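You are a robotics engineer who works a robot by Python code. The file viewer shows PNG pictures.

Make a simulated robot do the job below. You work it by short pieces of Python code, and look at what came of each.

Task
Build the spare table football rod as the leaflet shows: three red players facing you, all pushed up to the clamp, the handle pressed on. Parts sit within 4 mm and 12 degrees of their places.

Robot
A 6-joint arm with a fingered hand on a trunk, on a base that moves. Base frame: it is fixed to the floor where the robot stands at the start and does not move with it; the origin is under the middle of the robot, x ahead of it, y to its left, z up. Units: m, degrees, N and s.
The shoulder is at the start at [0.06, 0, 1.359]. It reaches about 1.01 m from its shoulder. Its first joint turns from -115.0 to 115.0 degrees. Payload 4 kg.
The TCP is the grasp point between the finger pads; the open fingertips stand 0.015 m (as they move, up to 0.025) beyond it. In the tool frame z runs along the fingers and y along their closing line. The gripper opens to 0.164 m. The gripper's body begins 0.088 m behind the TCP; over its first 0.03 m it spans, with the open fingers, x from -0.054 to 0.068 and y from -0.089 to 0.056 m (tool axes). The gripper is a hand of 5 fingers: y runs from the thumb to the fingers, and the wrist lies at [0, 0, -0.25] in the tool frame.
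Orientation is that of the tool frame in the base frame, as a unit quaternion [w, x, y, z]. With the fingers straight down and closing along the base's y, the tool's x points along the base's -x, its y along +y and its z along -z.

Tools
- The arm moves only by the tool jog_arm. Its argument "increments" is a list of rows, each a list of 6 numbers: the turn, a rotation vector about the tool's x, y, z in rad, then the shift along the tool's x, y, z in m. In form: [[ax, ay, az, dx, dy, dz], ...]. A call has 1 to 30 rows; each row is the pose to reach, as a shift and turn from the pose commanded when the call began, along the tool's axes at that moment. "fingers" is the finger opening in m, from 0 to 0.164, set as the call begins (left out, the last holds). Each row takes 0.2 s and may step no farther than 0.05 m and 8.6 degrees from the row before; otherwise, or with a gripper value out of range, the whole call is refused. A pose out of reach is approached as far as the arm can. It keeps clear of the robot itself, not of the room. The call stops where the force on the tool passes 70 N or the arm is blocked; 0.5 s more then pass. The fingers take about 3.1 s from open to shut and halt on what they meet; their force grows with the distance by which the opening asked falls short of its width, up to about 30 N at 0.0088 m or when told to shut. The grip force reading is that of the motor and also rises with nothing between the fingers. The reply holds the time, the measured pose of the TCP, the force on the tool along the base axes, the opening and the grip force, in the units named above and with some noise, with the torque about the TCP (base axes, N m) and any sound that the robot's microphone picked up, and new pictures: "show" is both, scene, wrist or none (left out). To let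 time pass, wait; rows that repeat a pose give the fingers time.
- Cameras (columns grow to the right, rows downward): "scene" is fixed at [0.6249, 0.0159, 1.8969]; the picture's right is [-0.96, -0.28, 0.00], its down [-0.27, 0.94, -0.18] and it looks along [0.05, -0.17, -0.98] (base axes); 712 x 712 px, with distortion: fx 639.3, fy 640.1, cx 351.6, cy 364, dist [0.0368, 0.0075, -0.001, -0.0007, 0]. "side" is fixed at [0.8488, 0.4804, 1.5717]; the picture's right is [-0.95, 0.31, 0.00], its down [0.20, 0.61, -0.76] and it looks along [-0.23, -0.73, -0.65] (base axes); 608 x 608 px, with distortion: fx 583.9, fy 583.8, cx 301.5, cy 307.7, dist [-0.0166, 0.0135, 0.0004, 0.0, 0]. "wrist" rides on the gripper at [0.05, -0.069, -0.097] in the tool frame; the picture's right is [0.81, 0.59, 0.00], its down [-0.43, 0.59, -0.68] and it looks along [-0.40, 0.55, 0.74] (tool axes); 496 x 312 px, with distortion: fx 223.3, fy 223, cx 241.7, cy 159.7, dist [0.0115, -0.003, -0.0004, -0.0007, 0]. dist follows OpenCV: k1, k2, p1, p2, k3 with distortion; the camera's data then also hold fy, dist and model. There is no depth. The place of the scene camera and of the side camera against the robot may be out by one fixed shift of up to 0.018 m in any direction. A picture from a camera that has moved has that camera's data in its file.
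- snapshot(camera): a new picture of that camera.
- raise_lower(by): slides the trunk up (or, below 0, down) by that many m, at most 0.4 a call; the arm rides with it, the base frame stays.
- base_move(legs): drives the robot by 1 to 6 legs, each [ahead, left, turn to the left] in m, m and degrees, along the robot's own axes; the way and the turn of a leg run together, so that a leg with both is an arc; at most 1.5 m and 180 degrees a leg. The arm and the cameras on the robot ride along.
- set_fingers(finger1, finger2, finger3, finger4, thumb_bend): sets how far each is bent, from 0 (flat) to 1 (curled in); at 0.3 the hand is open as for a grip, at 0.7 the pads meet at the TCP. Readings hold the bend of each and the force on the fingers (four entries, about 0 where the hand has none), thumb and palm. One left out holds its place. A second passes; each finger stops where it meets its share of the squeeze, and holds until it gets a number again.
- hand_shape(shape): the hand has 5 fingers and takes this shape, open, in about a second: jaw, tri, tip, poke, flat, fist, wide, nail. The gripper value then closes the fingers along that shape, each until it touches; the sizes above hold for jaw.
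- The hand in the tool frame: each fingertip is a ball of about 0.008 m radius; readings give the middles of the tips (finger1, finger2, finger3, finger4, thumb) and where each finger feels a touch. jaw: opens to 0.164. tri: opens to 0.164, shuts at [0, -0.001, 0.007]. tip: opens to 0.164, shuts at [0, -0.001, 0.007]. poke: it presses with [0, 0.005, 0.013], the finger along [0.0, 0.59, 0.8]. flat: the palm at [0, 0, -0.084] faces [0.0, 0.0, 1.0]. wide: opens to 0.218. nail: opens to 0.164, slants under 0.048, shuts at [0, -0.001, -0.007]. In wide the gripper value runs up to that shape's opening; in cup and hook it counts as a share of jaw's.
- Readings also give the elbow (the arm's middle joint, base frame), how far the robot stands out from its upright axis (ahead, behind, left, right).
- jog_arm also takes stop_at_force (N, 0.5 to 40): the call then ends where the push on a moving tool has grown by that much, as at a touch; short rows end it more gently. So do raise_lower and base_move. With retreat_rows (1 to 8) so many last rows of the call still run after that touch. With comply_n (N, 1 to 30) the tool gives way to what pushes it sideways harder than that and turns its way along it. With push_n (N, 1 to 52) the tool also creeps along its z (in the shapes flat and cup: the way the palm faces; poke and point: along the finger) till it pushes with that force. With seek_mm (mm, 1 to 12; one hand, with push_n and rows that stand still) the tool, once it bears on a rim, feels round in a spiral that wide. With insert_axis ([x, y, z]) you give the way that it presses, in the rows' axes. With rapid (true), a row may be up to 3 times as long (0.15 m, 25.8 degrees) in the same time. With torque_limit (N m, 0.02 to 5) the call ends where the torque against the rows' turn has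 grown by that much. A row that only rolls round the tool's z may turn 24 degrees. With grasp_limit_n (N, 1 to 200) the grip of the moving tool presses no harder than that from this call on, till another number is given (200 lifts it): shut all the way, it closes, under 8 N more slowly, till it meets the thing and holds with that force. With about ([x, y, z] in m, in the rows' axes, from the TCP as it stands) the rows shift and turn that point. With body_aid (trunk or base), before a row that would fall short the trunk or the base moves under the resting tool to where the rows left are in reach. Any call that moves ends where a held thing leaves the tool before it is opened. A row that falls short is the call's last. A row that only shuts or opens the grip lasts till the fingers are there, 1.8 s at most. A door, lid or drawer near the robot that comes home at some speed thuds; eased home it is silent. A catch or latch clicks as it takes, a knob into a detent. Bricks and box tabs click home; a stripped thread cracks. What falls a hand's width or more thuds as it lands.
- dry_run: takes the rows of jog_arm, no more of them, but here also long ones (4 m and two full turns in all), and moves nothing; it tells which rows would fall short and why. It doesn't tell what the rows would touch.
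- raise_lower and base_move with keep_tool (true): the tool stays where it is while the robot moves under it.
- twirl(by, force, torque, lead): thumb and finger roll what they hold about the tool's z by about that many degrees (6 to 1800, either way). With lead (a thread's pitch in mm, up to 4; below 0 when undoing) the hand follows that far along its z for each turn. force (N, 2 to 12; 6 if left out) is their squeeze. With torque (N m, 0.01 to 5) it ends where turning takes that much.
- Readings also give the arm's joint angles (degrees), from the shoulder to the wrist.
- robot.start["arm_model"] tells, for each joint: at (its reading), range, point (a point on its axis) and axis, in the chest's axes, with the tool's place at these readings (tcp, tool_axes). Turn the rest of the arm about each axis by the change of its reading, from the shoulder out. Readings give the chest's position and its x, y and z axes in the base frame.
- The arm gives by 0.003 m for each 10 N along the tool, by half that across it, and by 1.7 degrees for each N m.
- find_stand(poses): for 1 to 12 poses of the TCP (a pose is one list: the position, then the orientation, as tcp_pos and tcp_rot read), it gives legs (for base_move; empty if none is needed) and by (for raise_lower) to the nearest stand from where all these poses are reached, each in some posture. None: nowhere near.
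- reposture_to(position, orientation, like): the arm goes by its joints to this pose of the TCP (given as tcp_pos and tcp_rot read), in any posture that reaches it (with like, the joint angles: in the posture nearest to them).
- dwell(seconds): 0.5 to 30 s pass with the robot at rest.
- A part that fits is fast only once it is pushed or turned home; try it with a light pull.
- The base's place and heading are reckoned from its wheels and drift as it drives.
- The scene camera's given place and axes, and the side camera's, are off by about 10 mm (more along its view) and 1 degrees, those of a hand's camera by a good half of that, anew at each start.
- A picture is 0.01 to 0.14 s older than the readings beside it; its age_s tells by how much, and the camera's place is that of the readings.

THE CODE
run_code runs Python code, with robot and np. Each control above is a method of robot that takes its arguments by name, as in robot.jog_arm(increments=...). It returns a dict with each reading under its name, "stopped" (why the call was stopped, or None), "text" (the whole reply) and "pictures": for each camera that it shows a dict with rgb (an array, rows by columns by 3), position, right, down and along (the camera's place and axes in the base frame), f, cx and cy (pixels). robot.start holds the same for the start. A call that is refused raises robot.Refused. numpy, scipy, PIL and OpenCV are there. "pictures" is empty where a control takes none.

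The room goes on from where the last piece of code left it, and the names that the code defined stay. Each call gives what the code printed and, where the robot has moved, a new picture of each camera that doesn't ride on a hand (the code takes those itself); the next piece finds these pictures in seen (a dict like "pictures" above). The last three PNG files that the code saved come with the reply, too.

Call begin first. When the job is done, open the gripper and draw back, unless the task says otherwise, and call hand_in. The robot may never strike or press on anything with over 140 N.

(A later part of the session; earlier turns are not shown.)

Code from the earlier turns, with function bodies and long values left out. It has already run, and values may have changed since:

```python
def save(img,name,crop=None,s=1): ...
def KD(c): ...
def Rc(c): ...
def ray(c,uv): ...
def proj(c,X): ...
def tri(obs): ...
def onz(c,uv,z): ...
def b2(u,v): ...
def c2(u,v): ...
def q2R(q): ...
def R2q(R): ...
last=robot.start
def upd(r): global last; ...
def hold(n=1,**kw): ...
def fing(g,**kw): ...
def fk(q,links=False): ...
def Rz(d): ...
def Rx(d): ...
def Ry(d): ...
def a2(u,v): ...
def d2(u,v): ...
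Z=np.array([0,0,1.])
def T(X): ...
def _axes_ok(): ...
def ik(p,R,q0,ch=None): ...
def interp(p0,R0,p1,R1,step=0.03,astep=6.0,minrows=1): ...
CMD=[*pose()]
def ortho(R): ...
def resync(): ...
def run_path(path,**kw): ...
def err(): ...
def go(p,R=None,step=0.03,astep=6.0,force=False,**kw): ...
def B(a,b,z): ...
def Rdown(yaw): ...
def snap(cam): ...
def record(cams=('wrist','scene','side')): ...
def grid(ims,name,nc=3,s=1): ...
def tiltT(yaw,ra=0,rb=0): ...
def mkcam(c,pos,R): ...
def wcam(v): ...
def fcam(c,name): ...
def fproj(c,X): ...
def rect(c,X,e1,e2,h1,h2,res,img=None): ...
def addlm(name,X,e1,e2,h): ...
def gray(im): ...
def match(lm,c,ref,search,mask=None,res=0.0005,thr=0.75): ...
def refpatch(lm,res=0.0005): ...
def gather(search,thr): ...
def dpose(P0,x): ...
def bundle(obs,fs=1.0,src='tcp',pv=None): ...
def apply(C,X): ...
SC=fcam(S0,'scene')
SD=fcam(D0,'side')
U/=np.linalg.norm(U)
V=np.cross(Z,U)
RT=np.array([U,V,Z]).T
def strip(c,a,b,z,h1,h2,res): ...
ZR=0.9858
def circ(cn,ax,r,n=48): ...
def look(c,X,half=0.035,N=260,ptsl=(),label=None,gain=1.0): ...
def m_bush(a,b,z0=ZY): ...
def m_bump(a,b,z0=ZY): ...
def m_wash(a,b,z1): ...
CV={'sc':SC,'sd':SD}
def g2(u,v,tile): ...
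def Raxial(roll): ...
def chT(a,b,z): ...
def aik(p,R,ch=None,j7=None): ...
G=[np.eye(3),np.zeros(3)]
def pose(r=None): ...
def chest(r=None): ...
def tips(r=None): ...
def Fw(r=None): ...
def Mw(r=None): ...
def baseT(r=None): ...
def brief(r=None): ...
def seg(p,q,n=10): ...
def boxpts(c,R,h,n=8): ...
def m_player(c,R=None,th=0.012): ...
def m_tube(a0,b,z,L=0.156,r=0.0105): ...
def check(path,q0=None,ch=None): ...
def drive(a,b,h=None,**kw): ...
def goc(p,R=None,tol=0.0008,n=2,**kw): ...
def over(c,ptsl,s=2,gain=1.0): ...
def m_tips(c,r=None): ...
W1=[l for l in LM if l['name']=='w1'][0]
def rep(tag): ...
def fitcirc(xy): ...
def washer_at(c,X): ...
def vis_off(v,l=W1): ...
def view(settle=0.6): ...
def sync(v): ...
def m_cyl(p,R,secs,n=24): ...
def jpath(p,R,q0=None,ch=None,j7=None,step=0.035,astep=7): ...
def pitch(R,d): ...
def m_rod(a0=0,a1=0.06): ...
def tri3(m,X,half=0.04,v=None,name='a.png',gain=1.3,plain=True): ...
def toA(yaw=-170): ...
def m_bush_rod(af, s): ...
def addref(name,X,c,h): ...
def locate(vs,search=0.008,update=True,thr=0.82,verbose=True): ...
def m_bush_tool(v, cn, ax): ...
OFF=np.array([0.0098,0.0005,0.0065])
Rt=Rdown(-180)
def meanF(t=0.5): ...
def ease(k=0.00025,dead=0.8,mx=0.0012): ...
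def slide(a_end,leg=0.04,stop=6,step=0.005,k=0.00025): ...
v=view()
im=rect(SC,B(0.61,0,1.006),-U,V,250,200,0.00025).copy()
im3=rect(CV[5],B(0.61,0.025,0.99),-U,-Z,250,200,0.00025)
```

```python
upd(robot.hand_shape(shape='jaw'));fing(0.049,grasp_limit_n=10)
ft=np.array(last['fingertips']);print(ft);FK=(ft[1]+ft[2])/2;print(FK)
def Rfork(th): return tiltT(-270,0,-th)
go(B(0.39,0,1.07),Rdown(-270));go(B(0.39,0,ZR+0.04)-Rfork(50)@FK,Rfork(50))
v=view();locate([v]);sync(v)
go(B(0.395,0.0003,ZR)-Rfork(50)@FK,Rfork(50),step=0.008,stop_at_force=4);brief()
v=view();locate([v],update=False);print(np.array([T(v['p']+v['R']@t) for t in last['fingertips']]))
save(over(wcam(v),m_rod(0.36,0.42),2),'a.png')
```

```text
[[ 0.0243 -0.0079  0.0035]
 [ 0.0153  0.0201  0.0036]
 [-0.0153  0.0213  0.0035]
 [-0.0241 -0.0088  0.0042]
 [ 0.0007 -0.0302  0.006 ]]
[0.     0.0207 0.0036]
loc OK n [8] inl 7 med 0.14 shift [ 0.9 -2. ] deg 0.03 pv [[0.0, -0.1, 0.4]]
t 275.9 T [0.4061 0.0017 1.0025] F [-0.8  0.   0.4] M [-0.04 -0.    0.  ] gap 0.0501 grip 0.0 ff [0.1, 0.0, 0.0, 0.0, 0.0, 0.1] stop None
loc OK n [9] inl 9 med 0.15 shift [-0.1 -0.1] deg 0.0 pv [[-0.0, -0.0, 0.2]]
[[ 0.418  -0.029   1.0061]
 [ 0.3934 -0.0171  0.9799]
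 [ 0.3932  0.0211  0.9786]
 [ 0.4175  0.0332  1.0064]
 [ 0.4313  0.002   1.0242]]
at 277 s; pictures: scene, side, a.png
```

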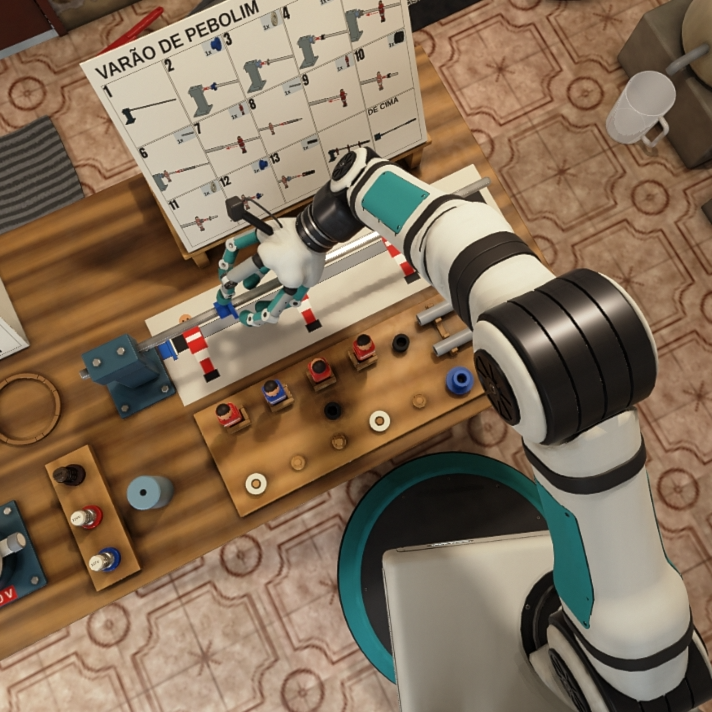

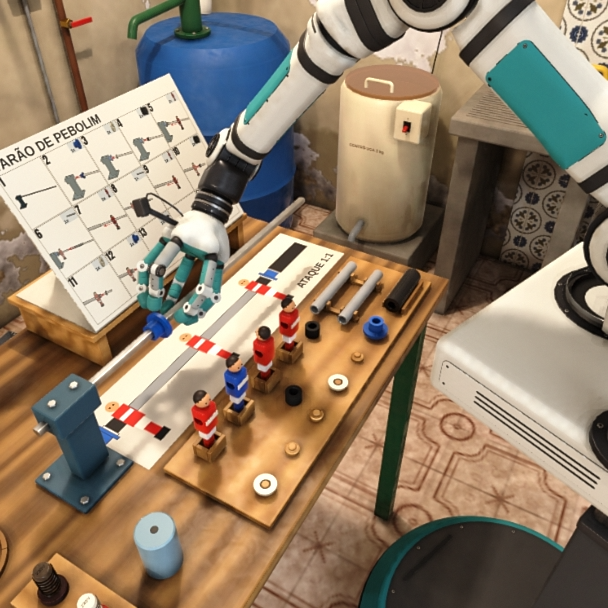

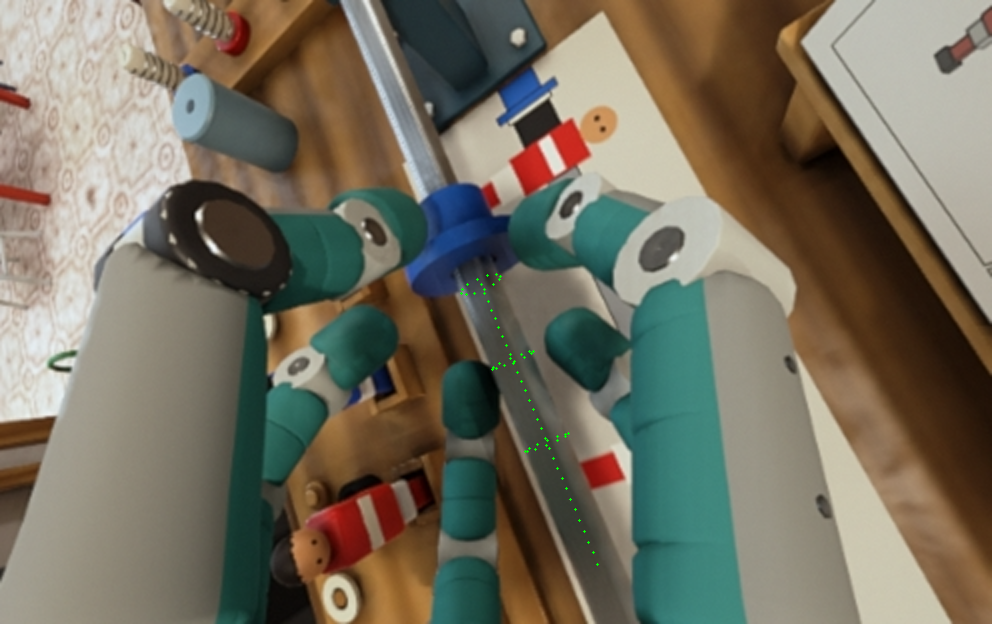

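```python
def fork_align(th,a=None,dz=0.0):
    global FK
    v=view();locate([v],update=False,verbose=False);sync(v)
    ft=np.array(last['fingertips']);FK=(ft[1]+ft[2])/2
    cur=T(v['p']+v['R']@FK);a=cur[0] if a is None else a
    return cur,B(a,0.0002,ZR-0.0005+dz)-Rfork(th)@FK
cur,p=fork_align(50);go(p,Rfork(50),step=0.004)
for a in [0.42,0.47,0.53,0.548]:
    cur,p=fork_align(50,a);r=go(p,Rfork(50),step=0.005 if a<0.54 else 0.002,stop_at_force=4);print(cur);brief()
    if r['stopped']: break
cur,p=fork_align(50);print(cur,meanF(),last['finger forces'],last.get('touch'))
v=view();locate([v],update=False)
cs=tri3(m_bush_rod(0.552,1),B(0.56,0,ZR),half=0.05,v=v,name='b.png',gain=1.5)
```

```text
[0.3932 0.0002 0.9859]
t 280.0 T [ 0.4313 -0.0019  1.0088] F [ 0.1 -0.3  0.3] M [-0.03 -0.02 -0.02] gap 0.0501 grip 0.1 ff [0.0, 0.0, 0.1, 0.0, 0.0, 0.0] stop None
[ 0.4193 -0.002   0.9857]
t 283.2 T [0.4815 0.0007 1.0079] F [-0.6 -0.4  0.9] M [0.02 0.02 0.01] gap 0.0501 grip 0.0 ff [0.0, 0.0, 0.0, 0.0, 0.0, 0.0] stop None
too few landmarks [1]
[0.4699 0.0015 0.9843]
t 287.1 T [ 0.5408 -0.0012  1.0077] F [-0.2  0.5  0. ] M [-0.01  0.03  0.  ] gap 0.0501 grip 0.0 ff [0.0, 0.0, 0.1, 0.1, 0.0, 0.0] stop None
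too few landmarks [0]
STOPPED stopped in row 10: the force on the tool changed by as much as was asked; the commanded pose now lies on the row's line, as far along as the tool got
[ 0.529  -0.0013  0.9847]
t 290.2 T [0.5544 0.0005 1.0097] F [-2.4  0.5  0.1] M [-0.04  0.06  0.03] gap 0.0501 grip 0.1 ff [0.0, 0.1, 2.1, 0.0, 0.1, 0.0] stop stopped in row 10: the force on the tool changed by as much as was asked; the commanded pose now lies on the row's line, as far along as the tool got
too few landmarks [0]
[0.5425 0.0007 0.9844] [-3.5421  0.7004  0.3   ] [0.1, 0.0, 3.4, 0.0, 0.0, 0.0] [None, None, [-0.0232, 0.0219, 0.016], None, None]
too few landmarks [0]
at 292 s; pictures: scene, side, b.png
```

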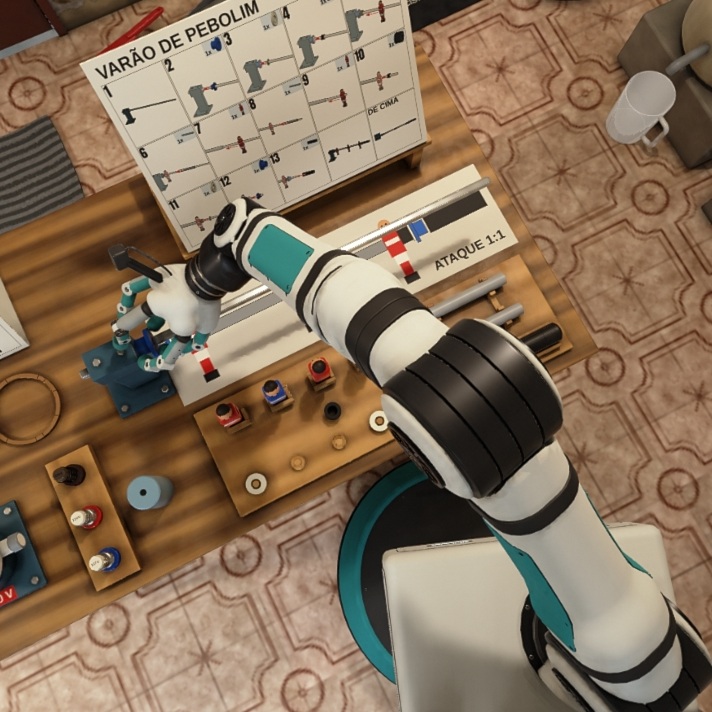

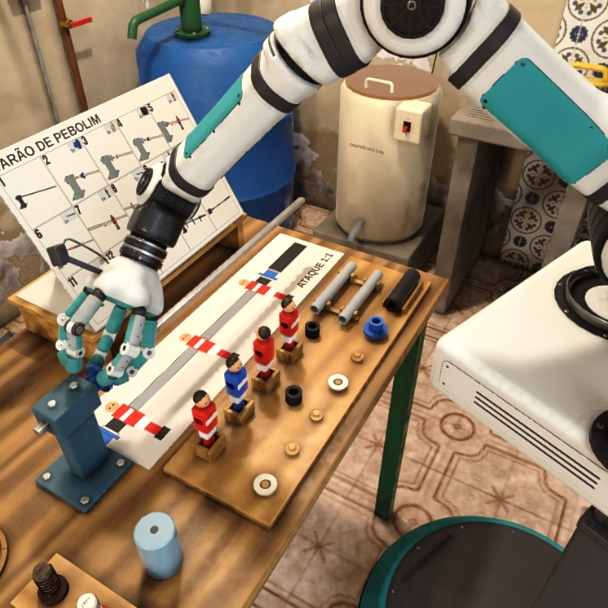

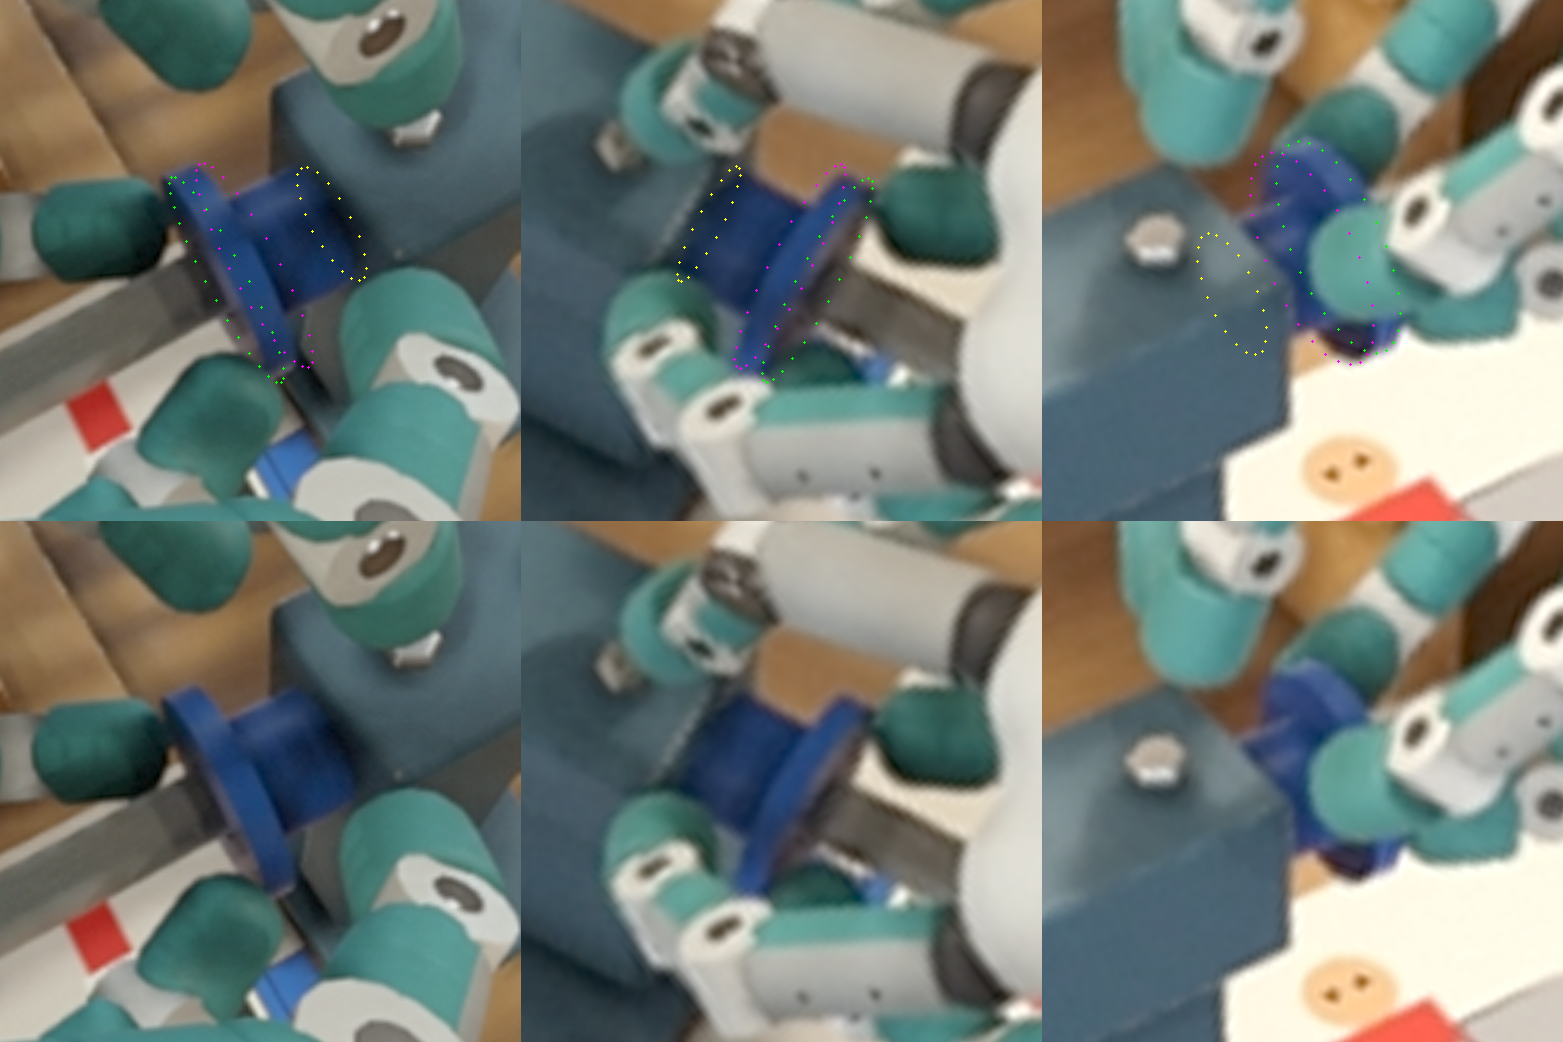

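```python
go(CMD[0]-0.03*U,step=0.01);go(CMD[0]+0.07*Z-0.02*U)
go(B(0.45,0.1,1.11),Rdown(-230));go(B(0.45,0.24,1.08),Rdown(-190))
v=view();locate([v]);sync(v)
XW=B(0.5200,0.2405,0.873)
go(B(0.52,0.2405,0.97),Rdown(-190));go(B(0.52,0.2405,0.925),Rdown(-190));hold(5)
v=view();c=wcam(v);save(over(c,m_wash(0.52,0.2405,0.873)+[m_tips(c)],2),'a.png');print(T(v['p']),T(W1['X']))
print(np.array(last['fingertips']))
```

```text
loc OK n [22] inl 22 med 0.14 shift [-0.5 -0.6] deg -0.04 pv [[-0.0, -0.0, 0.5]]
[0.5188 0.239  0.9251] [0.5197 0.2406 0.8731]
[[ 0.0307 -0.0105  0.0075]
 [ 0.0195  0.0276  0.007 ]
 [-0.0186  0.0257  0.0062]
 [-0.0315 -0.0103  0.0069]
 [-0.0004 -0.0329  0.006 ]]
at 303 s; pictures: scene, side, a.png
```

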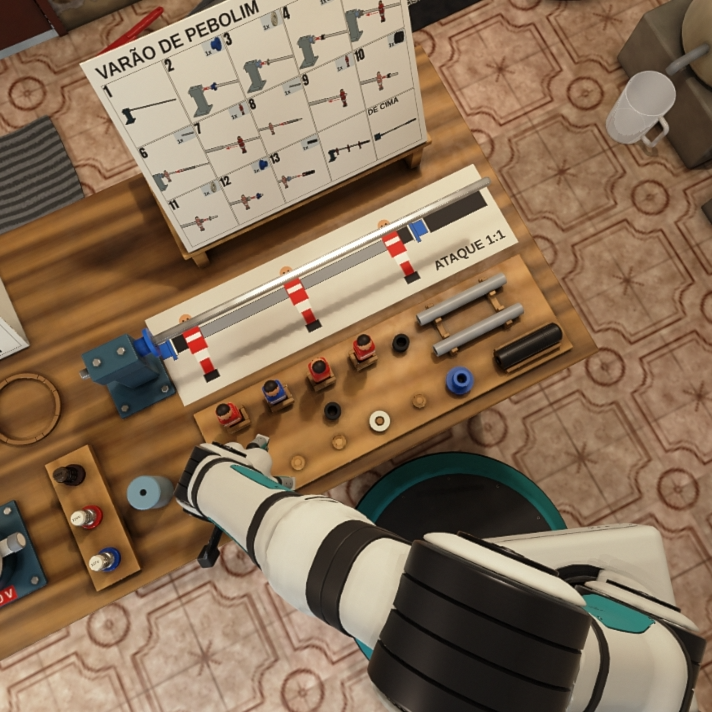

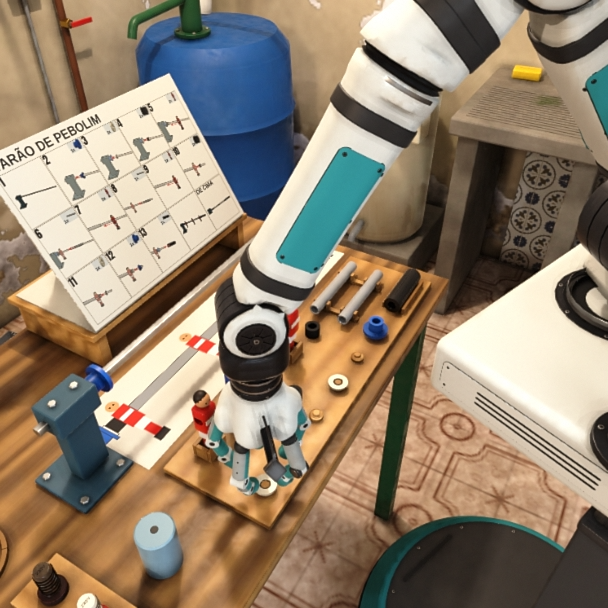

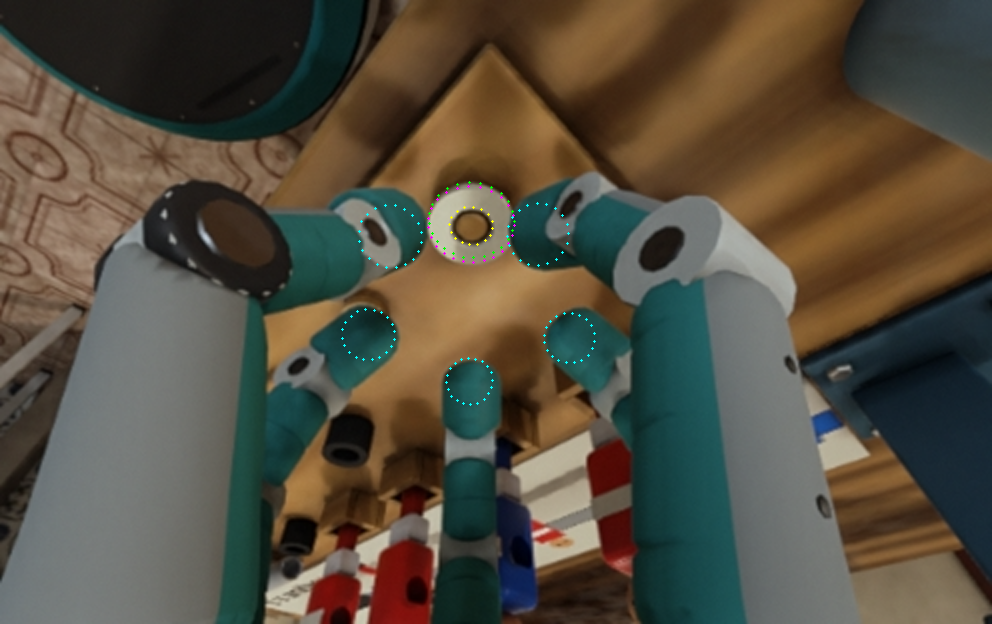

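```python
sync(v)
go(B(0.5199,0.2406,0.888),Rdown(-190),step=0.008,stop_at_force=4);v=view();print(T(v['p']));sync(v)
r=go(B(0.5199,0.2406,0.872),Rdown(-190),step=0.001,stop_at_force=2);brief();print(r.get('touch'))
v=view();print(T(v['p']),meanF(),last['finger forces'],last.get('touch'));print(np.array([T(v['p']+v['R']@t) for t in last['fingertips']]))
c=wcam(v);save(over(c,m_wash(0.52,0.2405,0.873)+[m_tips(c)],3),'a.png')
```

```text
[0.5196 0.241  0.8873]
STOPPED stopped in row 14: the force on the tool changed by as much as was asked; the commanded pose now lies on the row's line, as far along as the tool got
t 309.1 T [0.5214 0.2408 0.8754] F [-0.6 -0.1  0.1] M [-0.    0.04  0.04] gap 0.05 grip 0.1 ff [0.0, 0.1, 0.1, 0.1, 0.0, 0.0] stop stopped in row 14: the force on the tool changed by as much as was asked; the commanded pose now lies on the row's line, as far along as the tool got
None
[0.5213 0.2407 0.8755] [-0.0988 -0.0067 -0.19  ] [0.0, 0.0, 0.1, 0.0, 0.1, 0.0] None
[[0.5534 0.2457 0.868 ]
 [0.5364 0.212  0.8699]
 [0.4985 0.2186 0.8693]
 [0.4921 0.2563 0.8686]
 [0.5267 0.2732 0.8695]]
at 310 s; pictures: scene, side, a.png
```

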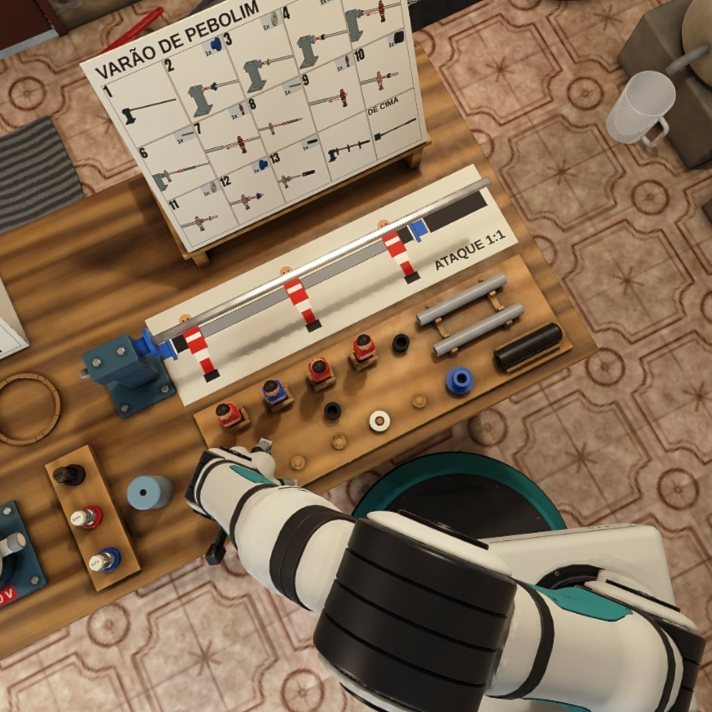

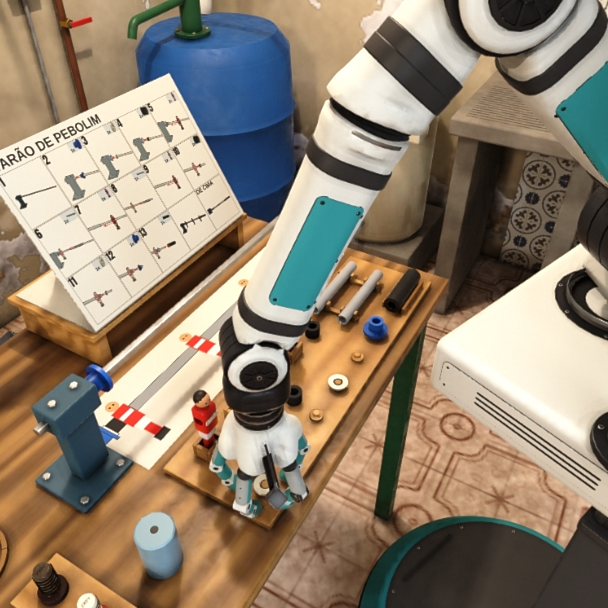

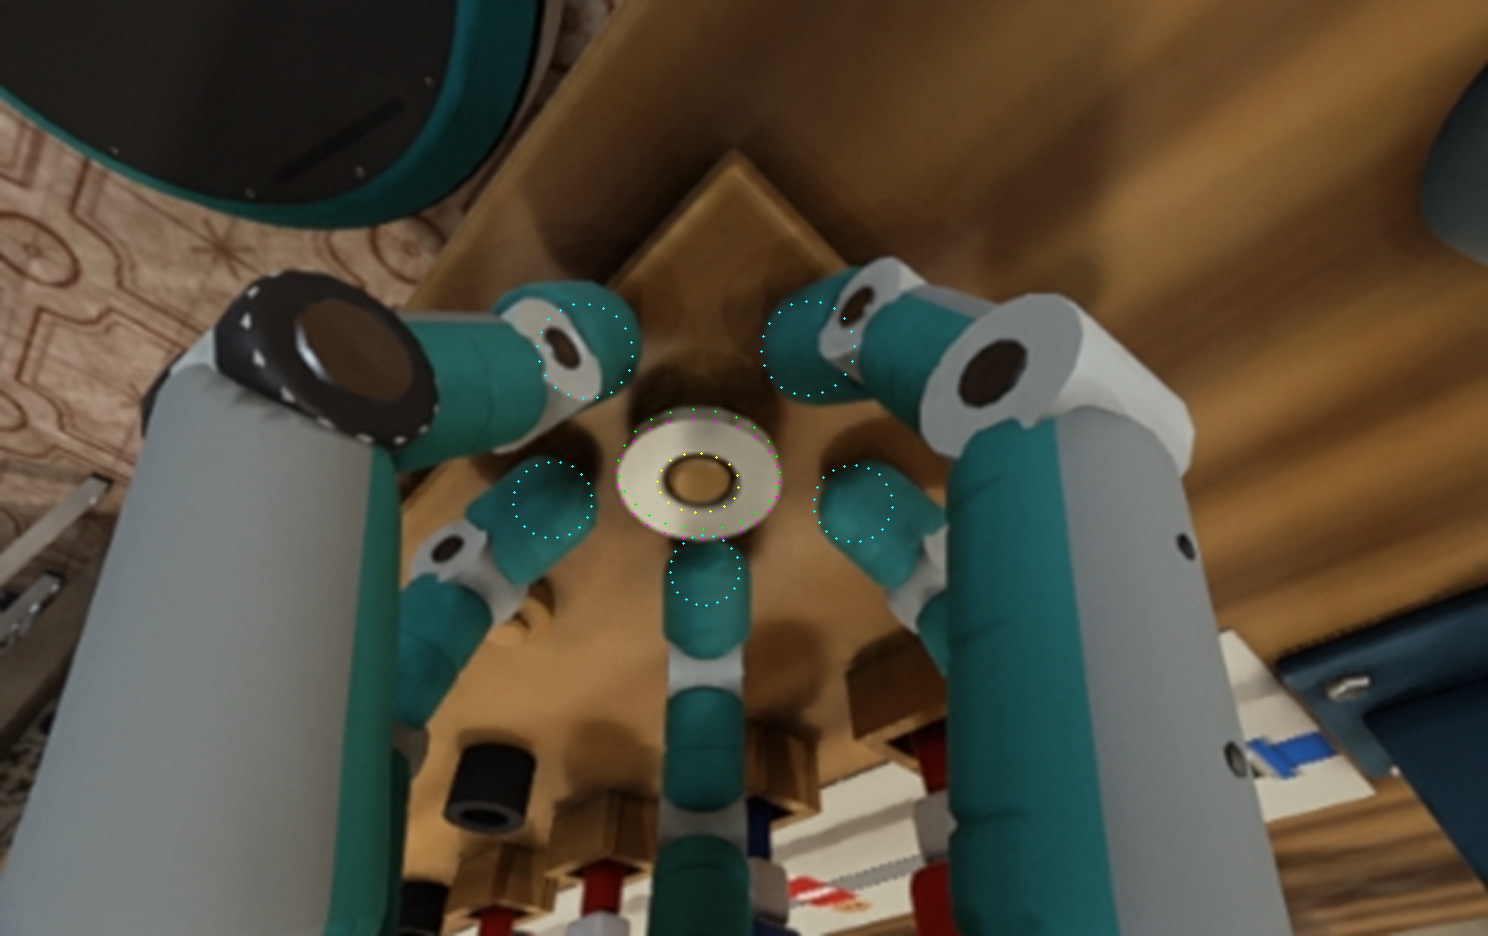

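```python
sync(v)
go(B(0.5201,0.2406,0.8775),Rdown(-190))
fing(0.041);hold(5);print(np.array(last['fingertips']));brief()
r=hold(8,fingers=0.0,grasp_limit_n=6);hold(4);brief();print(np.array(last['fingertips']),last.get('touch'))
v=view();c=wcam(v);a1=over(c,m_wash(0.52,0.2405,0.873),2)
go(CMD[0]+0.012*Z,step=0.003);brief();print(np.array(last['fingertips']),last.get('touch'))
v=view();c=wcam(v);a2_=over(c,m_cyl(v['p'],v['R'],[(0.0045,.017),(0.0045,.008),(0.0085,.017)]),2)
grid([a1,a2_],'a.png',1)
```

```text
[[ 0.0272 -0.0089  0.0074]
 [ 0.0155  0.0233  0.0069]
 [-0.0164  0.0236  0.0058]
 [-0.0268 -0.0091  0.0068]
 [ 0.0002 -0.029   0.0076]]
t 313.3 T [0.5186 0.2405 0.8788] F [-0.3 -0.  -0.5] M [-0.02  0.01  0.  ] gap 0.041 grip 0.1 ff [0.0, 0.0, 0.0, 0.0, 0.0, 0.0] stop None
t 316.8 T [0.5186 0.2405 0.8788] F [0.5 0.2 0.1] M [0.02 0.01 0.01] gap 0.0267 grip 5.9 ff [5.1, 5.1, 5.1, 5.3, 5.3, 0.0] stop None
[[ 0.0202 -0.0064  0.0053]
 [ 0.013   0.0185  0.0059]
 [-0.0136  0.0181  0.0058]
 [-0.0198 -0.006   0.0061]
 [-0.0001 -0.0205  0.0058]] [[0.0146, -0.0042, 0.006], [0.0094, 0.0126, 0.0065], [-0.0093, 0.0122, 0.0059], [-0.0141, -0.0051, 0.0059], [0.0006, -0.0136, 0.0061]]
t 318.7 T [0.5185 0.2431 0.888 ] F [-0.6  0.1  0.3] M [-0.02  0.01 -0.01] gap 0.0264 grip 5.7 ff [5.1, 6.0, 4.9, 5.4, 5.7, 0.0] stop None
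[[ 0.0196 -0.0075  0.0056]
 [ 0.0123  0.017   0.0064]
 [-0.012   0.0179  0.0063]
 [-0.0198 -0.006   0.0061]
 [-0.0001 -0.0205  0.0058]] [[0.0138, -0.0041, 0.0069], [0.0092, 0.0132, 0.0065], [-0.0098, 0.0125, 0.0069], [-0.0144, -0.0044, 0.0062], [0.0012, -0.015, 0.0056]]
at 319 s; pictures: scene, side, a.png
```

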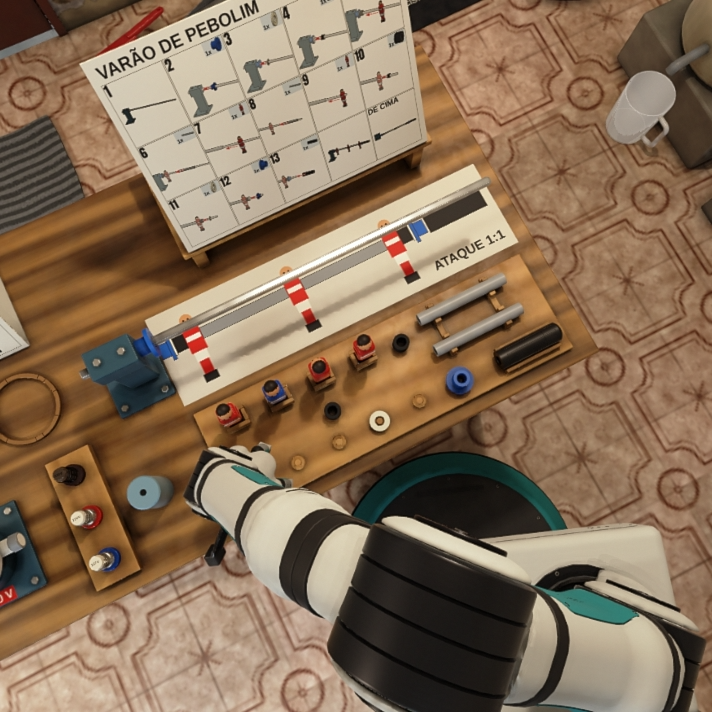

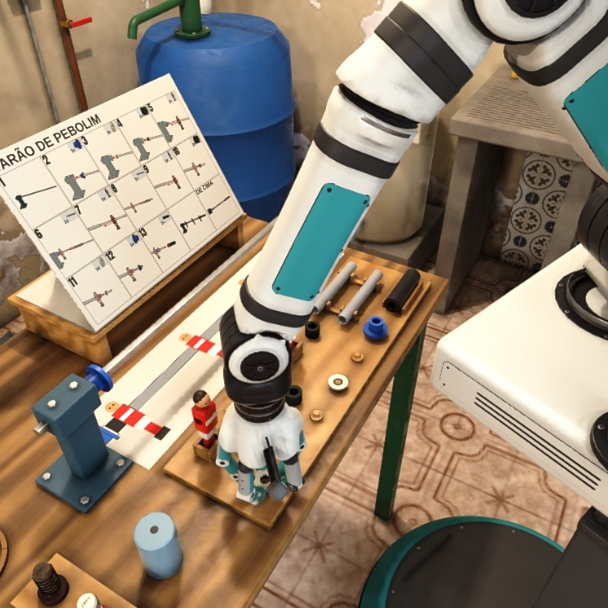

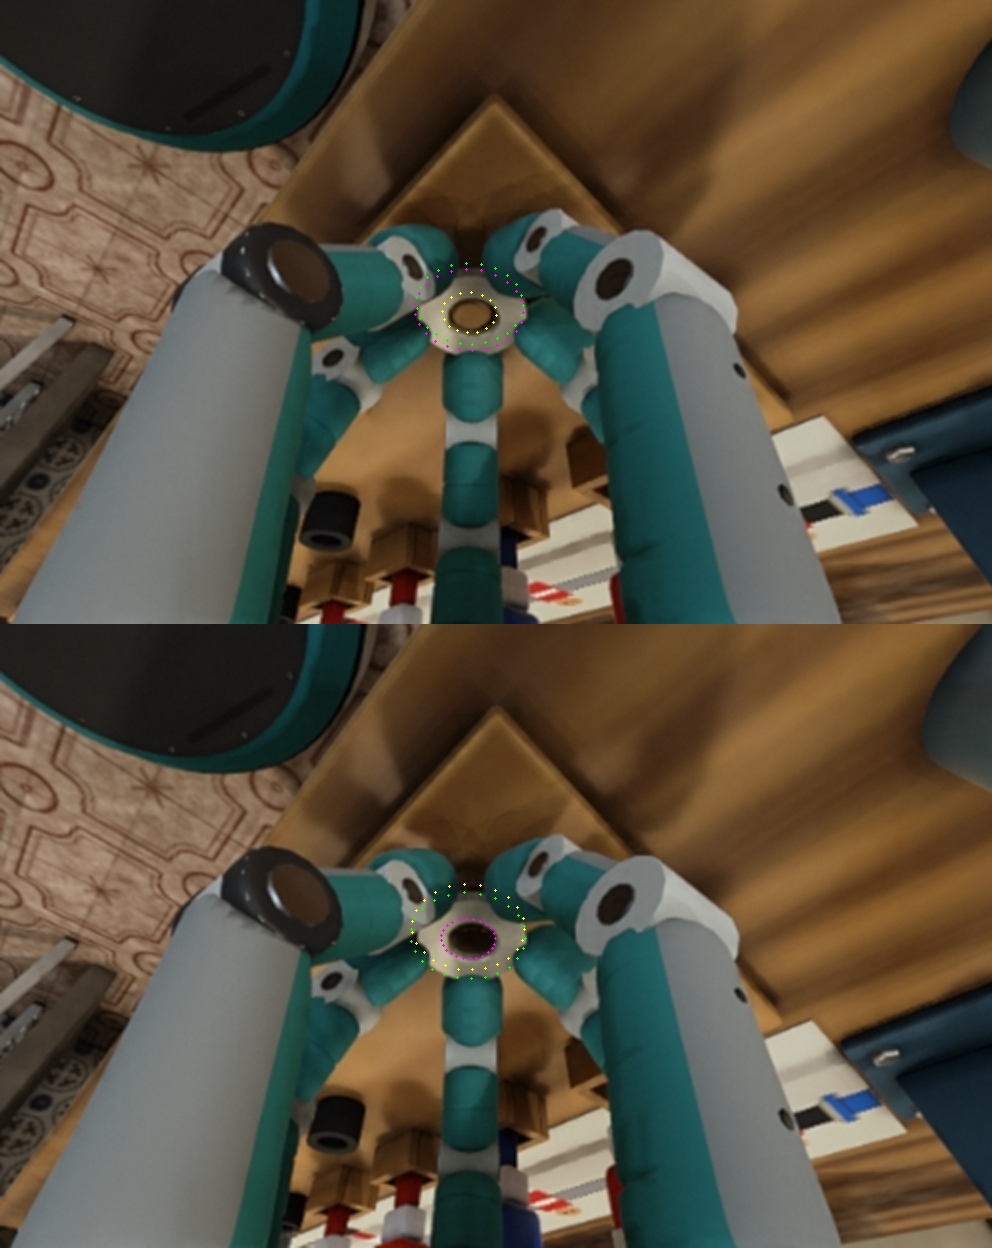

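```python
def toB():
    go(B(0.36,0.2,1.12),Rdown(-170));v=view();locate([v]);sync(v)
    drive(-0.50,0.62,-110)
    upd(robot.raise_lower(by=-0.08,keep_tool=True));resync()
    path,qb=jpath(B(-0.09,0.0,1.08),pitch(Raxial(0),12));run_path(path)
    v=view();x=locate([v],0.03);assert x is not None
    v=view(0);locate([v],0.006);sync(v);print(baseT());brief();return v
go(CMD[0]+0.03*Z,step=0.01);go(B(0.50,0.245,1.06))
v=toB()
OFF=np.array([0.0008,0.0007,0.0085]);Rt=Raxial(0)
WASH=[(-0.004,.016),(0,.0078),(0,.016)]
go(B(-0.03,0,ZR+0.03)-Rt@OFF,Rt);go(B(-0.025,0,ZR)-Rt@OFF,Rt,step=0.012);brief()
v=view();print('read',T(v['p']+v['R']@OFF));locate([v],update=False);pf=v['p']+v['R']@OFF;print('vis',T(pf))
cs=tri3(m_cyl(pf,v['R'],WASH)+m_rod(),B(-0.015,0,ZR),v=v)
```

```text
loc OK n [27] inl 25 med 0.08 shift [0.9 0.9] deg -0.02 pv [[0.0, 0.0, 0.1]]
base [  -0.498    0.622 -110.45 ] stopped None stands [0.428, 0.312, 0.317, 0.319]
loc OK n [16] inl 15 med 0.09 shift [-9.4  6.8] deg 0.07 pv [[-0.0, 0.0, 0.5]]
loc OK n [37] inl 36 med 0.09 shift [-0.2  0.3] deg -0.01 pv [[-0.0, 0.0, 0.6]]
[  -0.5077    0.6287 -110.3969]
t 335.2 T [-0.1004  0.0067  1.0765] F [ 0.6  0.2 -0.3] M [ 0.   -0.01 -0.01] gap 0.0267 grip 5.8 ff [5.6, 5.5, 5.2, 5.7, 5.2, 0.0] stop None
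t 337.3 T [-0.0346  0.0005  0.9868] F [ 0.3 -0.3 -0.5] M [ 0.04 -0.03 -0.02] gap 0.0267 grip 6.2 ff [5.4, 5.5, 5.1, 5.6, 5.1, 0.0] stop None
read [-0.0256 -0.0004  0.986 ]
loc OK n [24] inl 24 med 0.13 shift [ 0.5 -0.2] deg -0.09 pv [[0.1, -0.0, 1.0]]
vis [-0.0251 -0.0007  0.987 ]
at 338 s; pictures: scene, side, a.png
```

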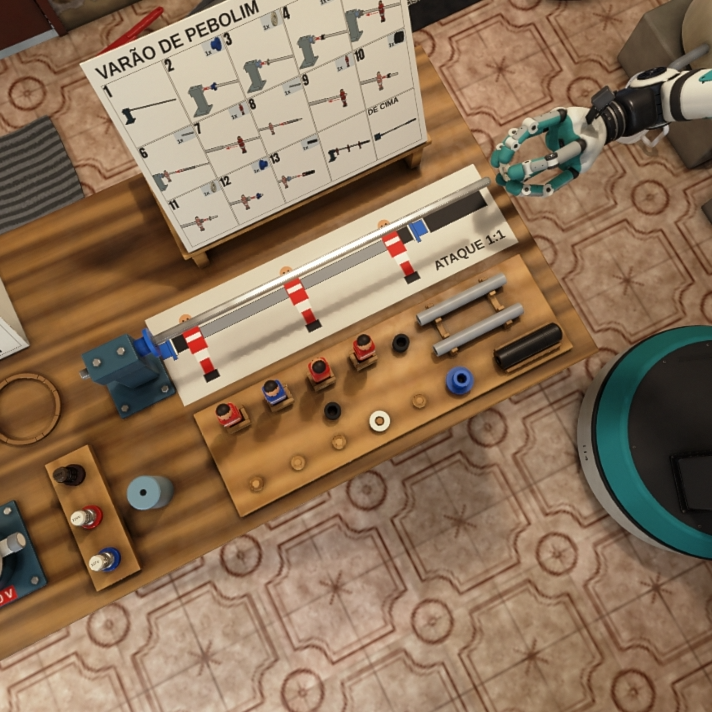

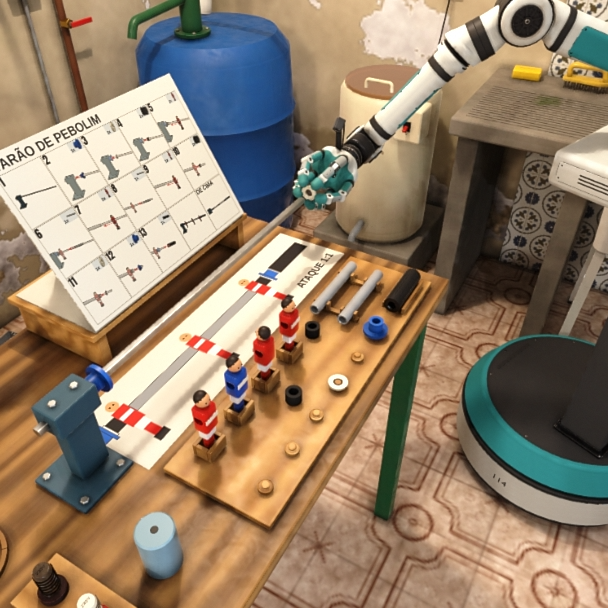

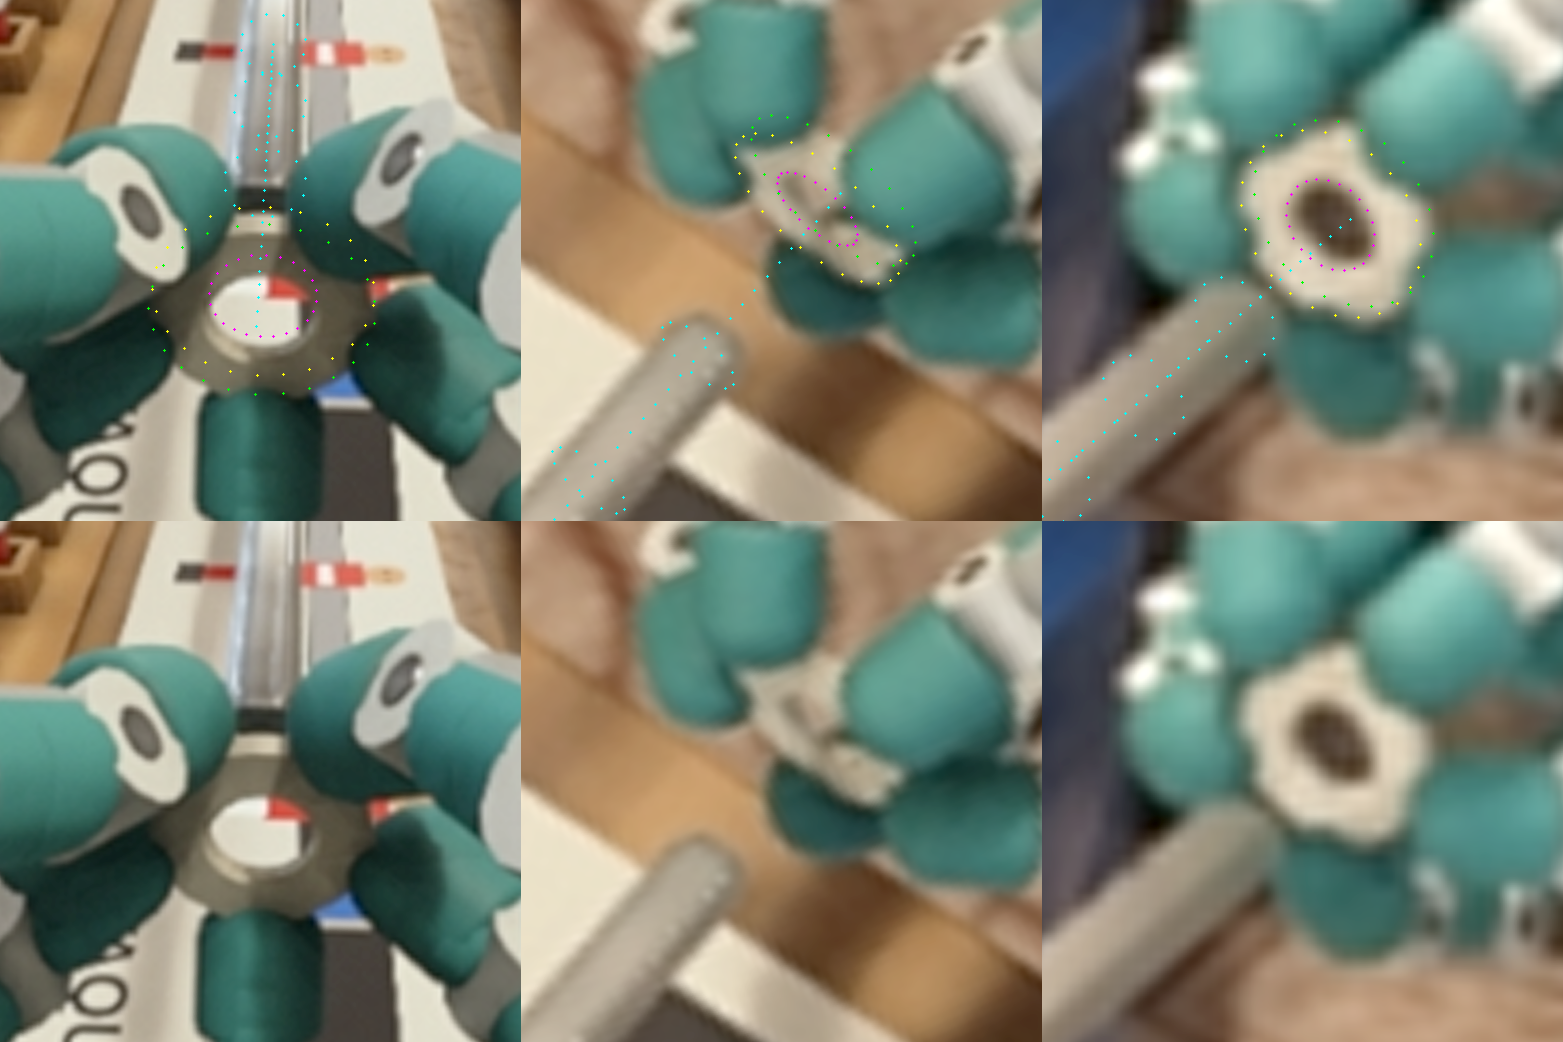

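```python
def thread(aa,zoff=-0.0003,boff=0.0003,stop=3,pre=-0.008):
    global v
    sync(v);go(B(pre,boff,ZR+zoff)-Rt@OFF,Rt,step=0.006)
    v=view();locate([v],update=False,verbose=False);print('pre',T(v['p']+v['R']@OFF));sync(v)
    for i,a in enumerate(aa):
        if i>1:
            d,f=ease();boff+=d@V;zoff+=d[2]
        r=go(B(a,boff,ZR+zoff)-Rt@OFF,Rt,step=0.002 if a<0.02 else 0.004,stop_at_force=stop if a<0.02 else stop+2);brief()
        if r['stopped']: return False
    v=view();locate([v],update=False,verbose=False);print('end',T(v['p']+v['R']@OFF));sync(v);return True
ok=thread([0.004,0.014,0.04,0.065])
if ok:
    fing(0.052);hold(3);brief()
    go(CMD[0]-0.03*U,step=0.006);v=view();a1=v['wrist']['rgb'];go(CMD[0]-0.075*U,step=0.015);v=view()
    grid([a1,v['wrist']['rgb']],'a.png',2,1.6)
```

```text
pre [-0.0068  0.0026  0.9856]
t 341.9 T [-0.0058 -0.0003  0.9866] F [-0.7  0.5  0. ] M [-0.02 -0.01  0.03] gap 0.0263 grip 6.3 ff [5.3, 5.1, 5.1, 5.2, 5.2, 0.1] stop None
t 343.2 T [0.0046 0.0004 0.9852] F [-1.3  1.8 -2.4] M [-0.    0.03  0.01] gap 0.0263 grip 5.9 ff [4.7, 5.2, 5.7, 5.6, 5.0, 0.0] stop None
t 345.6 T [0.0307 0.0019 0.986 ] F [0.5 0.1 0.5] M [ 0.01 -0.02  0.  ] gap 0.0267 grip 6.5 ff [5.6, 5.5, 4.9, 5.7, 5.2, 0.1] stop None
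t 347.9 T [0.0566 0.0009 0.9849] F [-0.4  0.3 -0.4] M [-0.02 -0.05  0.  ] gap 0.0273 grip 5.8 ff [5.2, 5.2, 4.8, 5.3, 5.4, 0.0] stop None
end [ 0.0645 -0.0002  0.9866]
t 350.6 T [0.0566 0.0007 0.9847] F [ 0.4 -0.  -0.6] M [ 0.01 -0.02 -0.03] gap 0.0522 grip 0.1 ff [0.1, 0.0, 0.0, 0.0, 0.1, 0.0] stop None
at 355 s; pictures: scene, side, a.png
```

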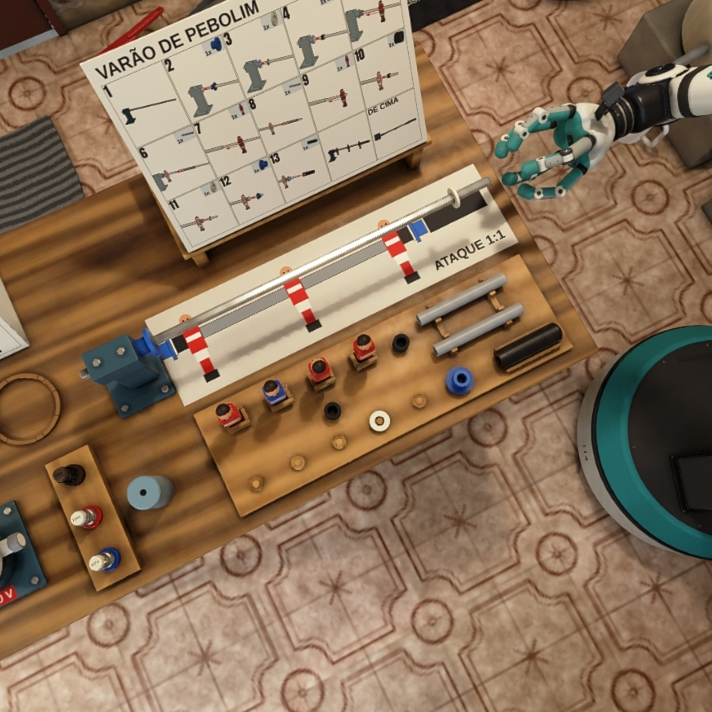

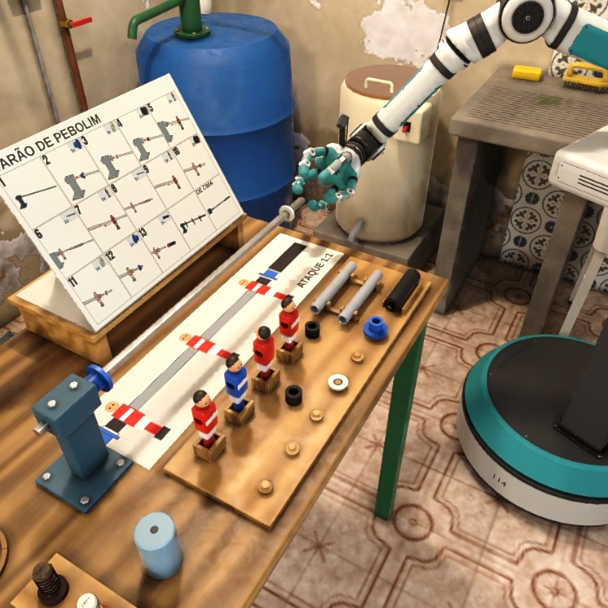

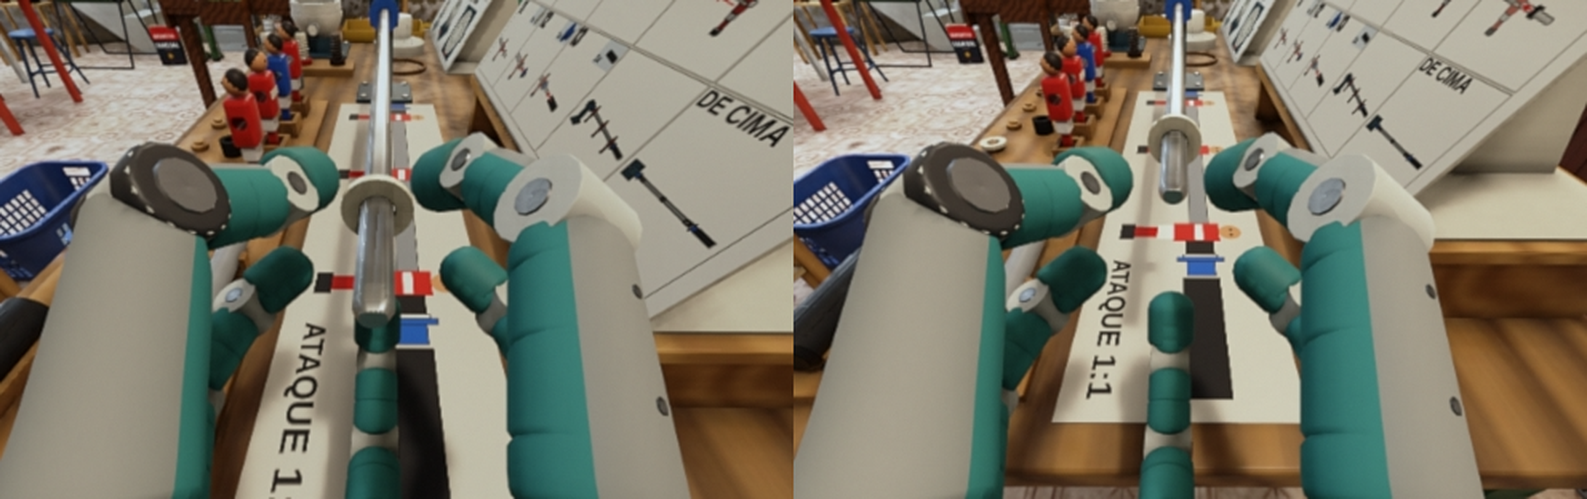

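```python
fing(0.0445)
v=toA();print(baseT())
go(B(0.15,0.05,1.10),Rdown(-190));v=view();locate([v]);sync(v)
ft=np.array(last['fingertips']);FK=(ft[1]+ft[2])/2;print(ft)
go(B(0.06,0.0,1.08),Rdown(-270));go(B(0.035,0,ZR+0.04)-Rfork(30)@FK,Rfork(30));print(last['joint angles'])
cur,p=fork_align(30,0.035,0.016);go(p,Rfork(30),step=0.008);print(cur)
cur,p=fork_align(30,0.035);print(cur);go(p,Rfork(30),step=0.004,stop_at_force=4);brief()
v=view();locate([v],update=False);print(np.array([T(v['p']+v['R']@t) for t in last['fingertips']]))
save(over(wcam(v),m_rod(),2),'a.png')
```

```text
base [   0.192    0.643 -112.097] stopped None stands [0.446, 0.339, 0.357, 0.308]
loc OK n [10] inl 10 med 0.07 shift [7.1 0.2] deg 0.25 pv [[0.0, 0.0, -0.2]]
loc OK n [34] inl 34 med 0.09 shift [-0.1 -0.1] deg 0.02 pv [[-0.0, -0.0, -0.0]]
[   0.197     0.6422 -111.8289]
loc OK n [30] inl 30 med 0.13 shift [-0.8  0.6] deg -0.14 pv [[-0.0, 0.0, -0.8]]
[[ 0.0296 -0.0093  0.007 ]
 [ 0.0179  0.025   0.0077]
 [-0.0167  0.0249  0.0065]
 [-0.0292 -0.0087  0.006 ]
 [-0.0001 -0.0303  0.0058]]
[1.5, 42.8, 0.0, 80.5, 29.4, 71.8, 53.4]
[0.0368 0.0031 1.0246]
[0.0354 0.001  1.0014]
t 379.3 T [ 0.0517 -0.0002  1.0027] F [ 0.1 -0.3  0.2] M [ 0.02 -0.03 -0.03] gap 0.045 grip 0.1 ff [0.1, 0.0, 0.0, 0.0, 0.0, 0.1] stop None
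loc OK n [14] inl 14 med 0.25 shift [ 1.6 -0.1] deg -0.04 pv [[0.2, -0.0, 0.0]]
[[ 0.0654 -0.0292  1.0017]
 [ 0.0361 -0.0174  0.984 ]
 [ 0.0357  0.0172  0.9852]
 [ 0.0646  0.0296  1.0023]
 [ 0.0832  0.0004  1.0132]]
at 380 s; pictures: scene, side, a.png
```

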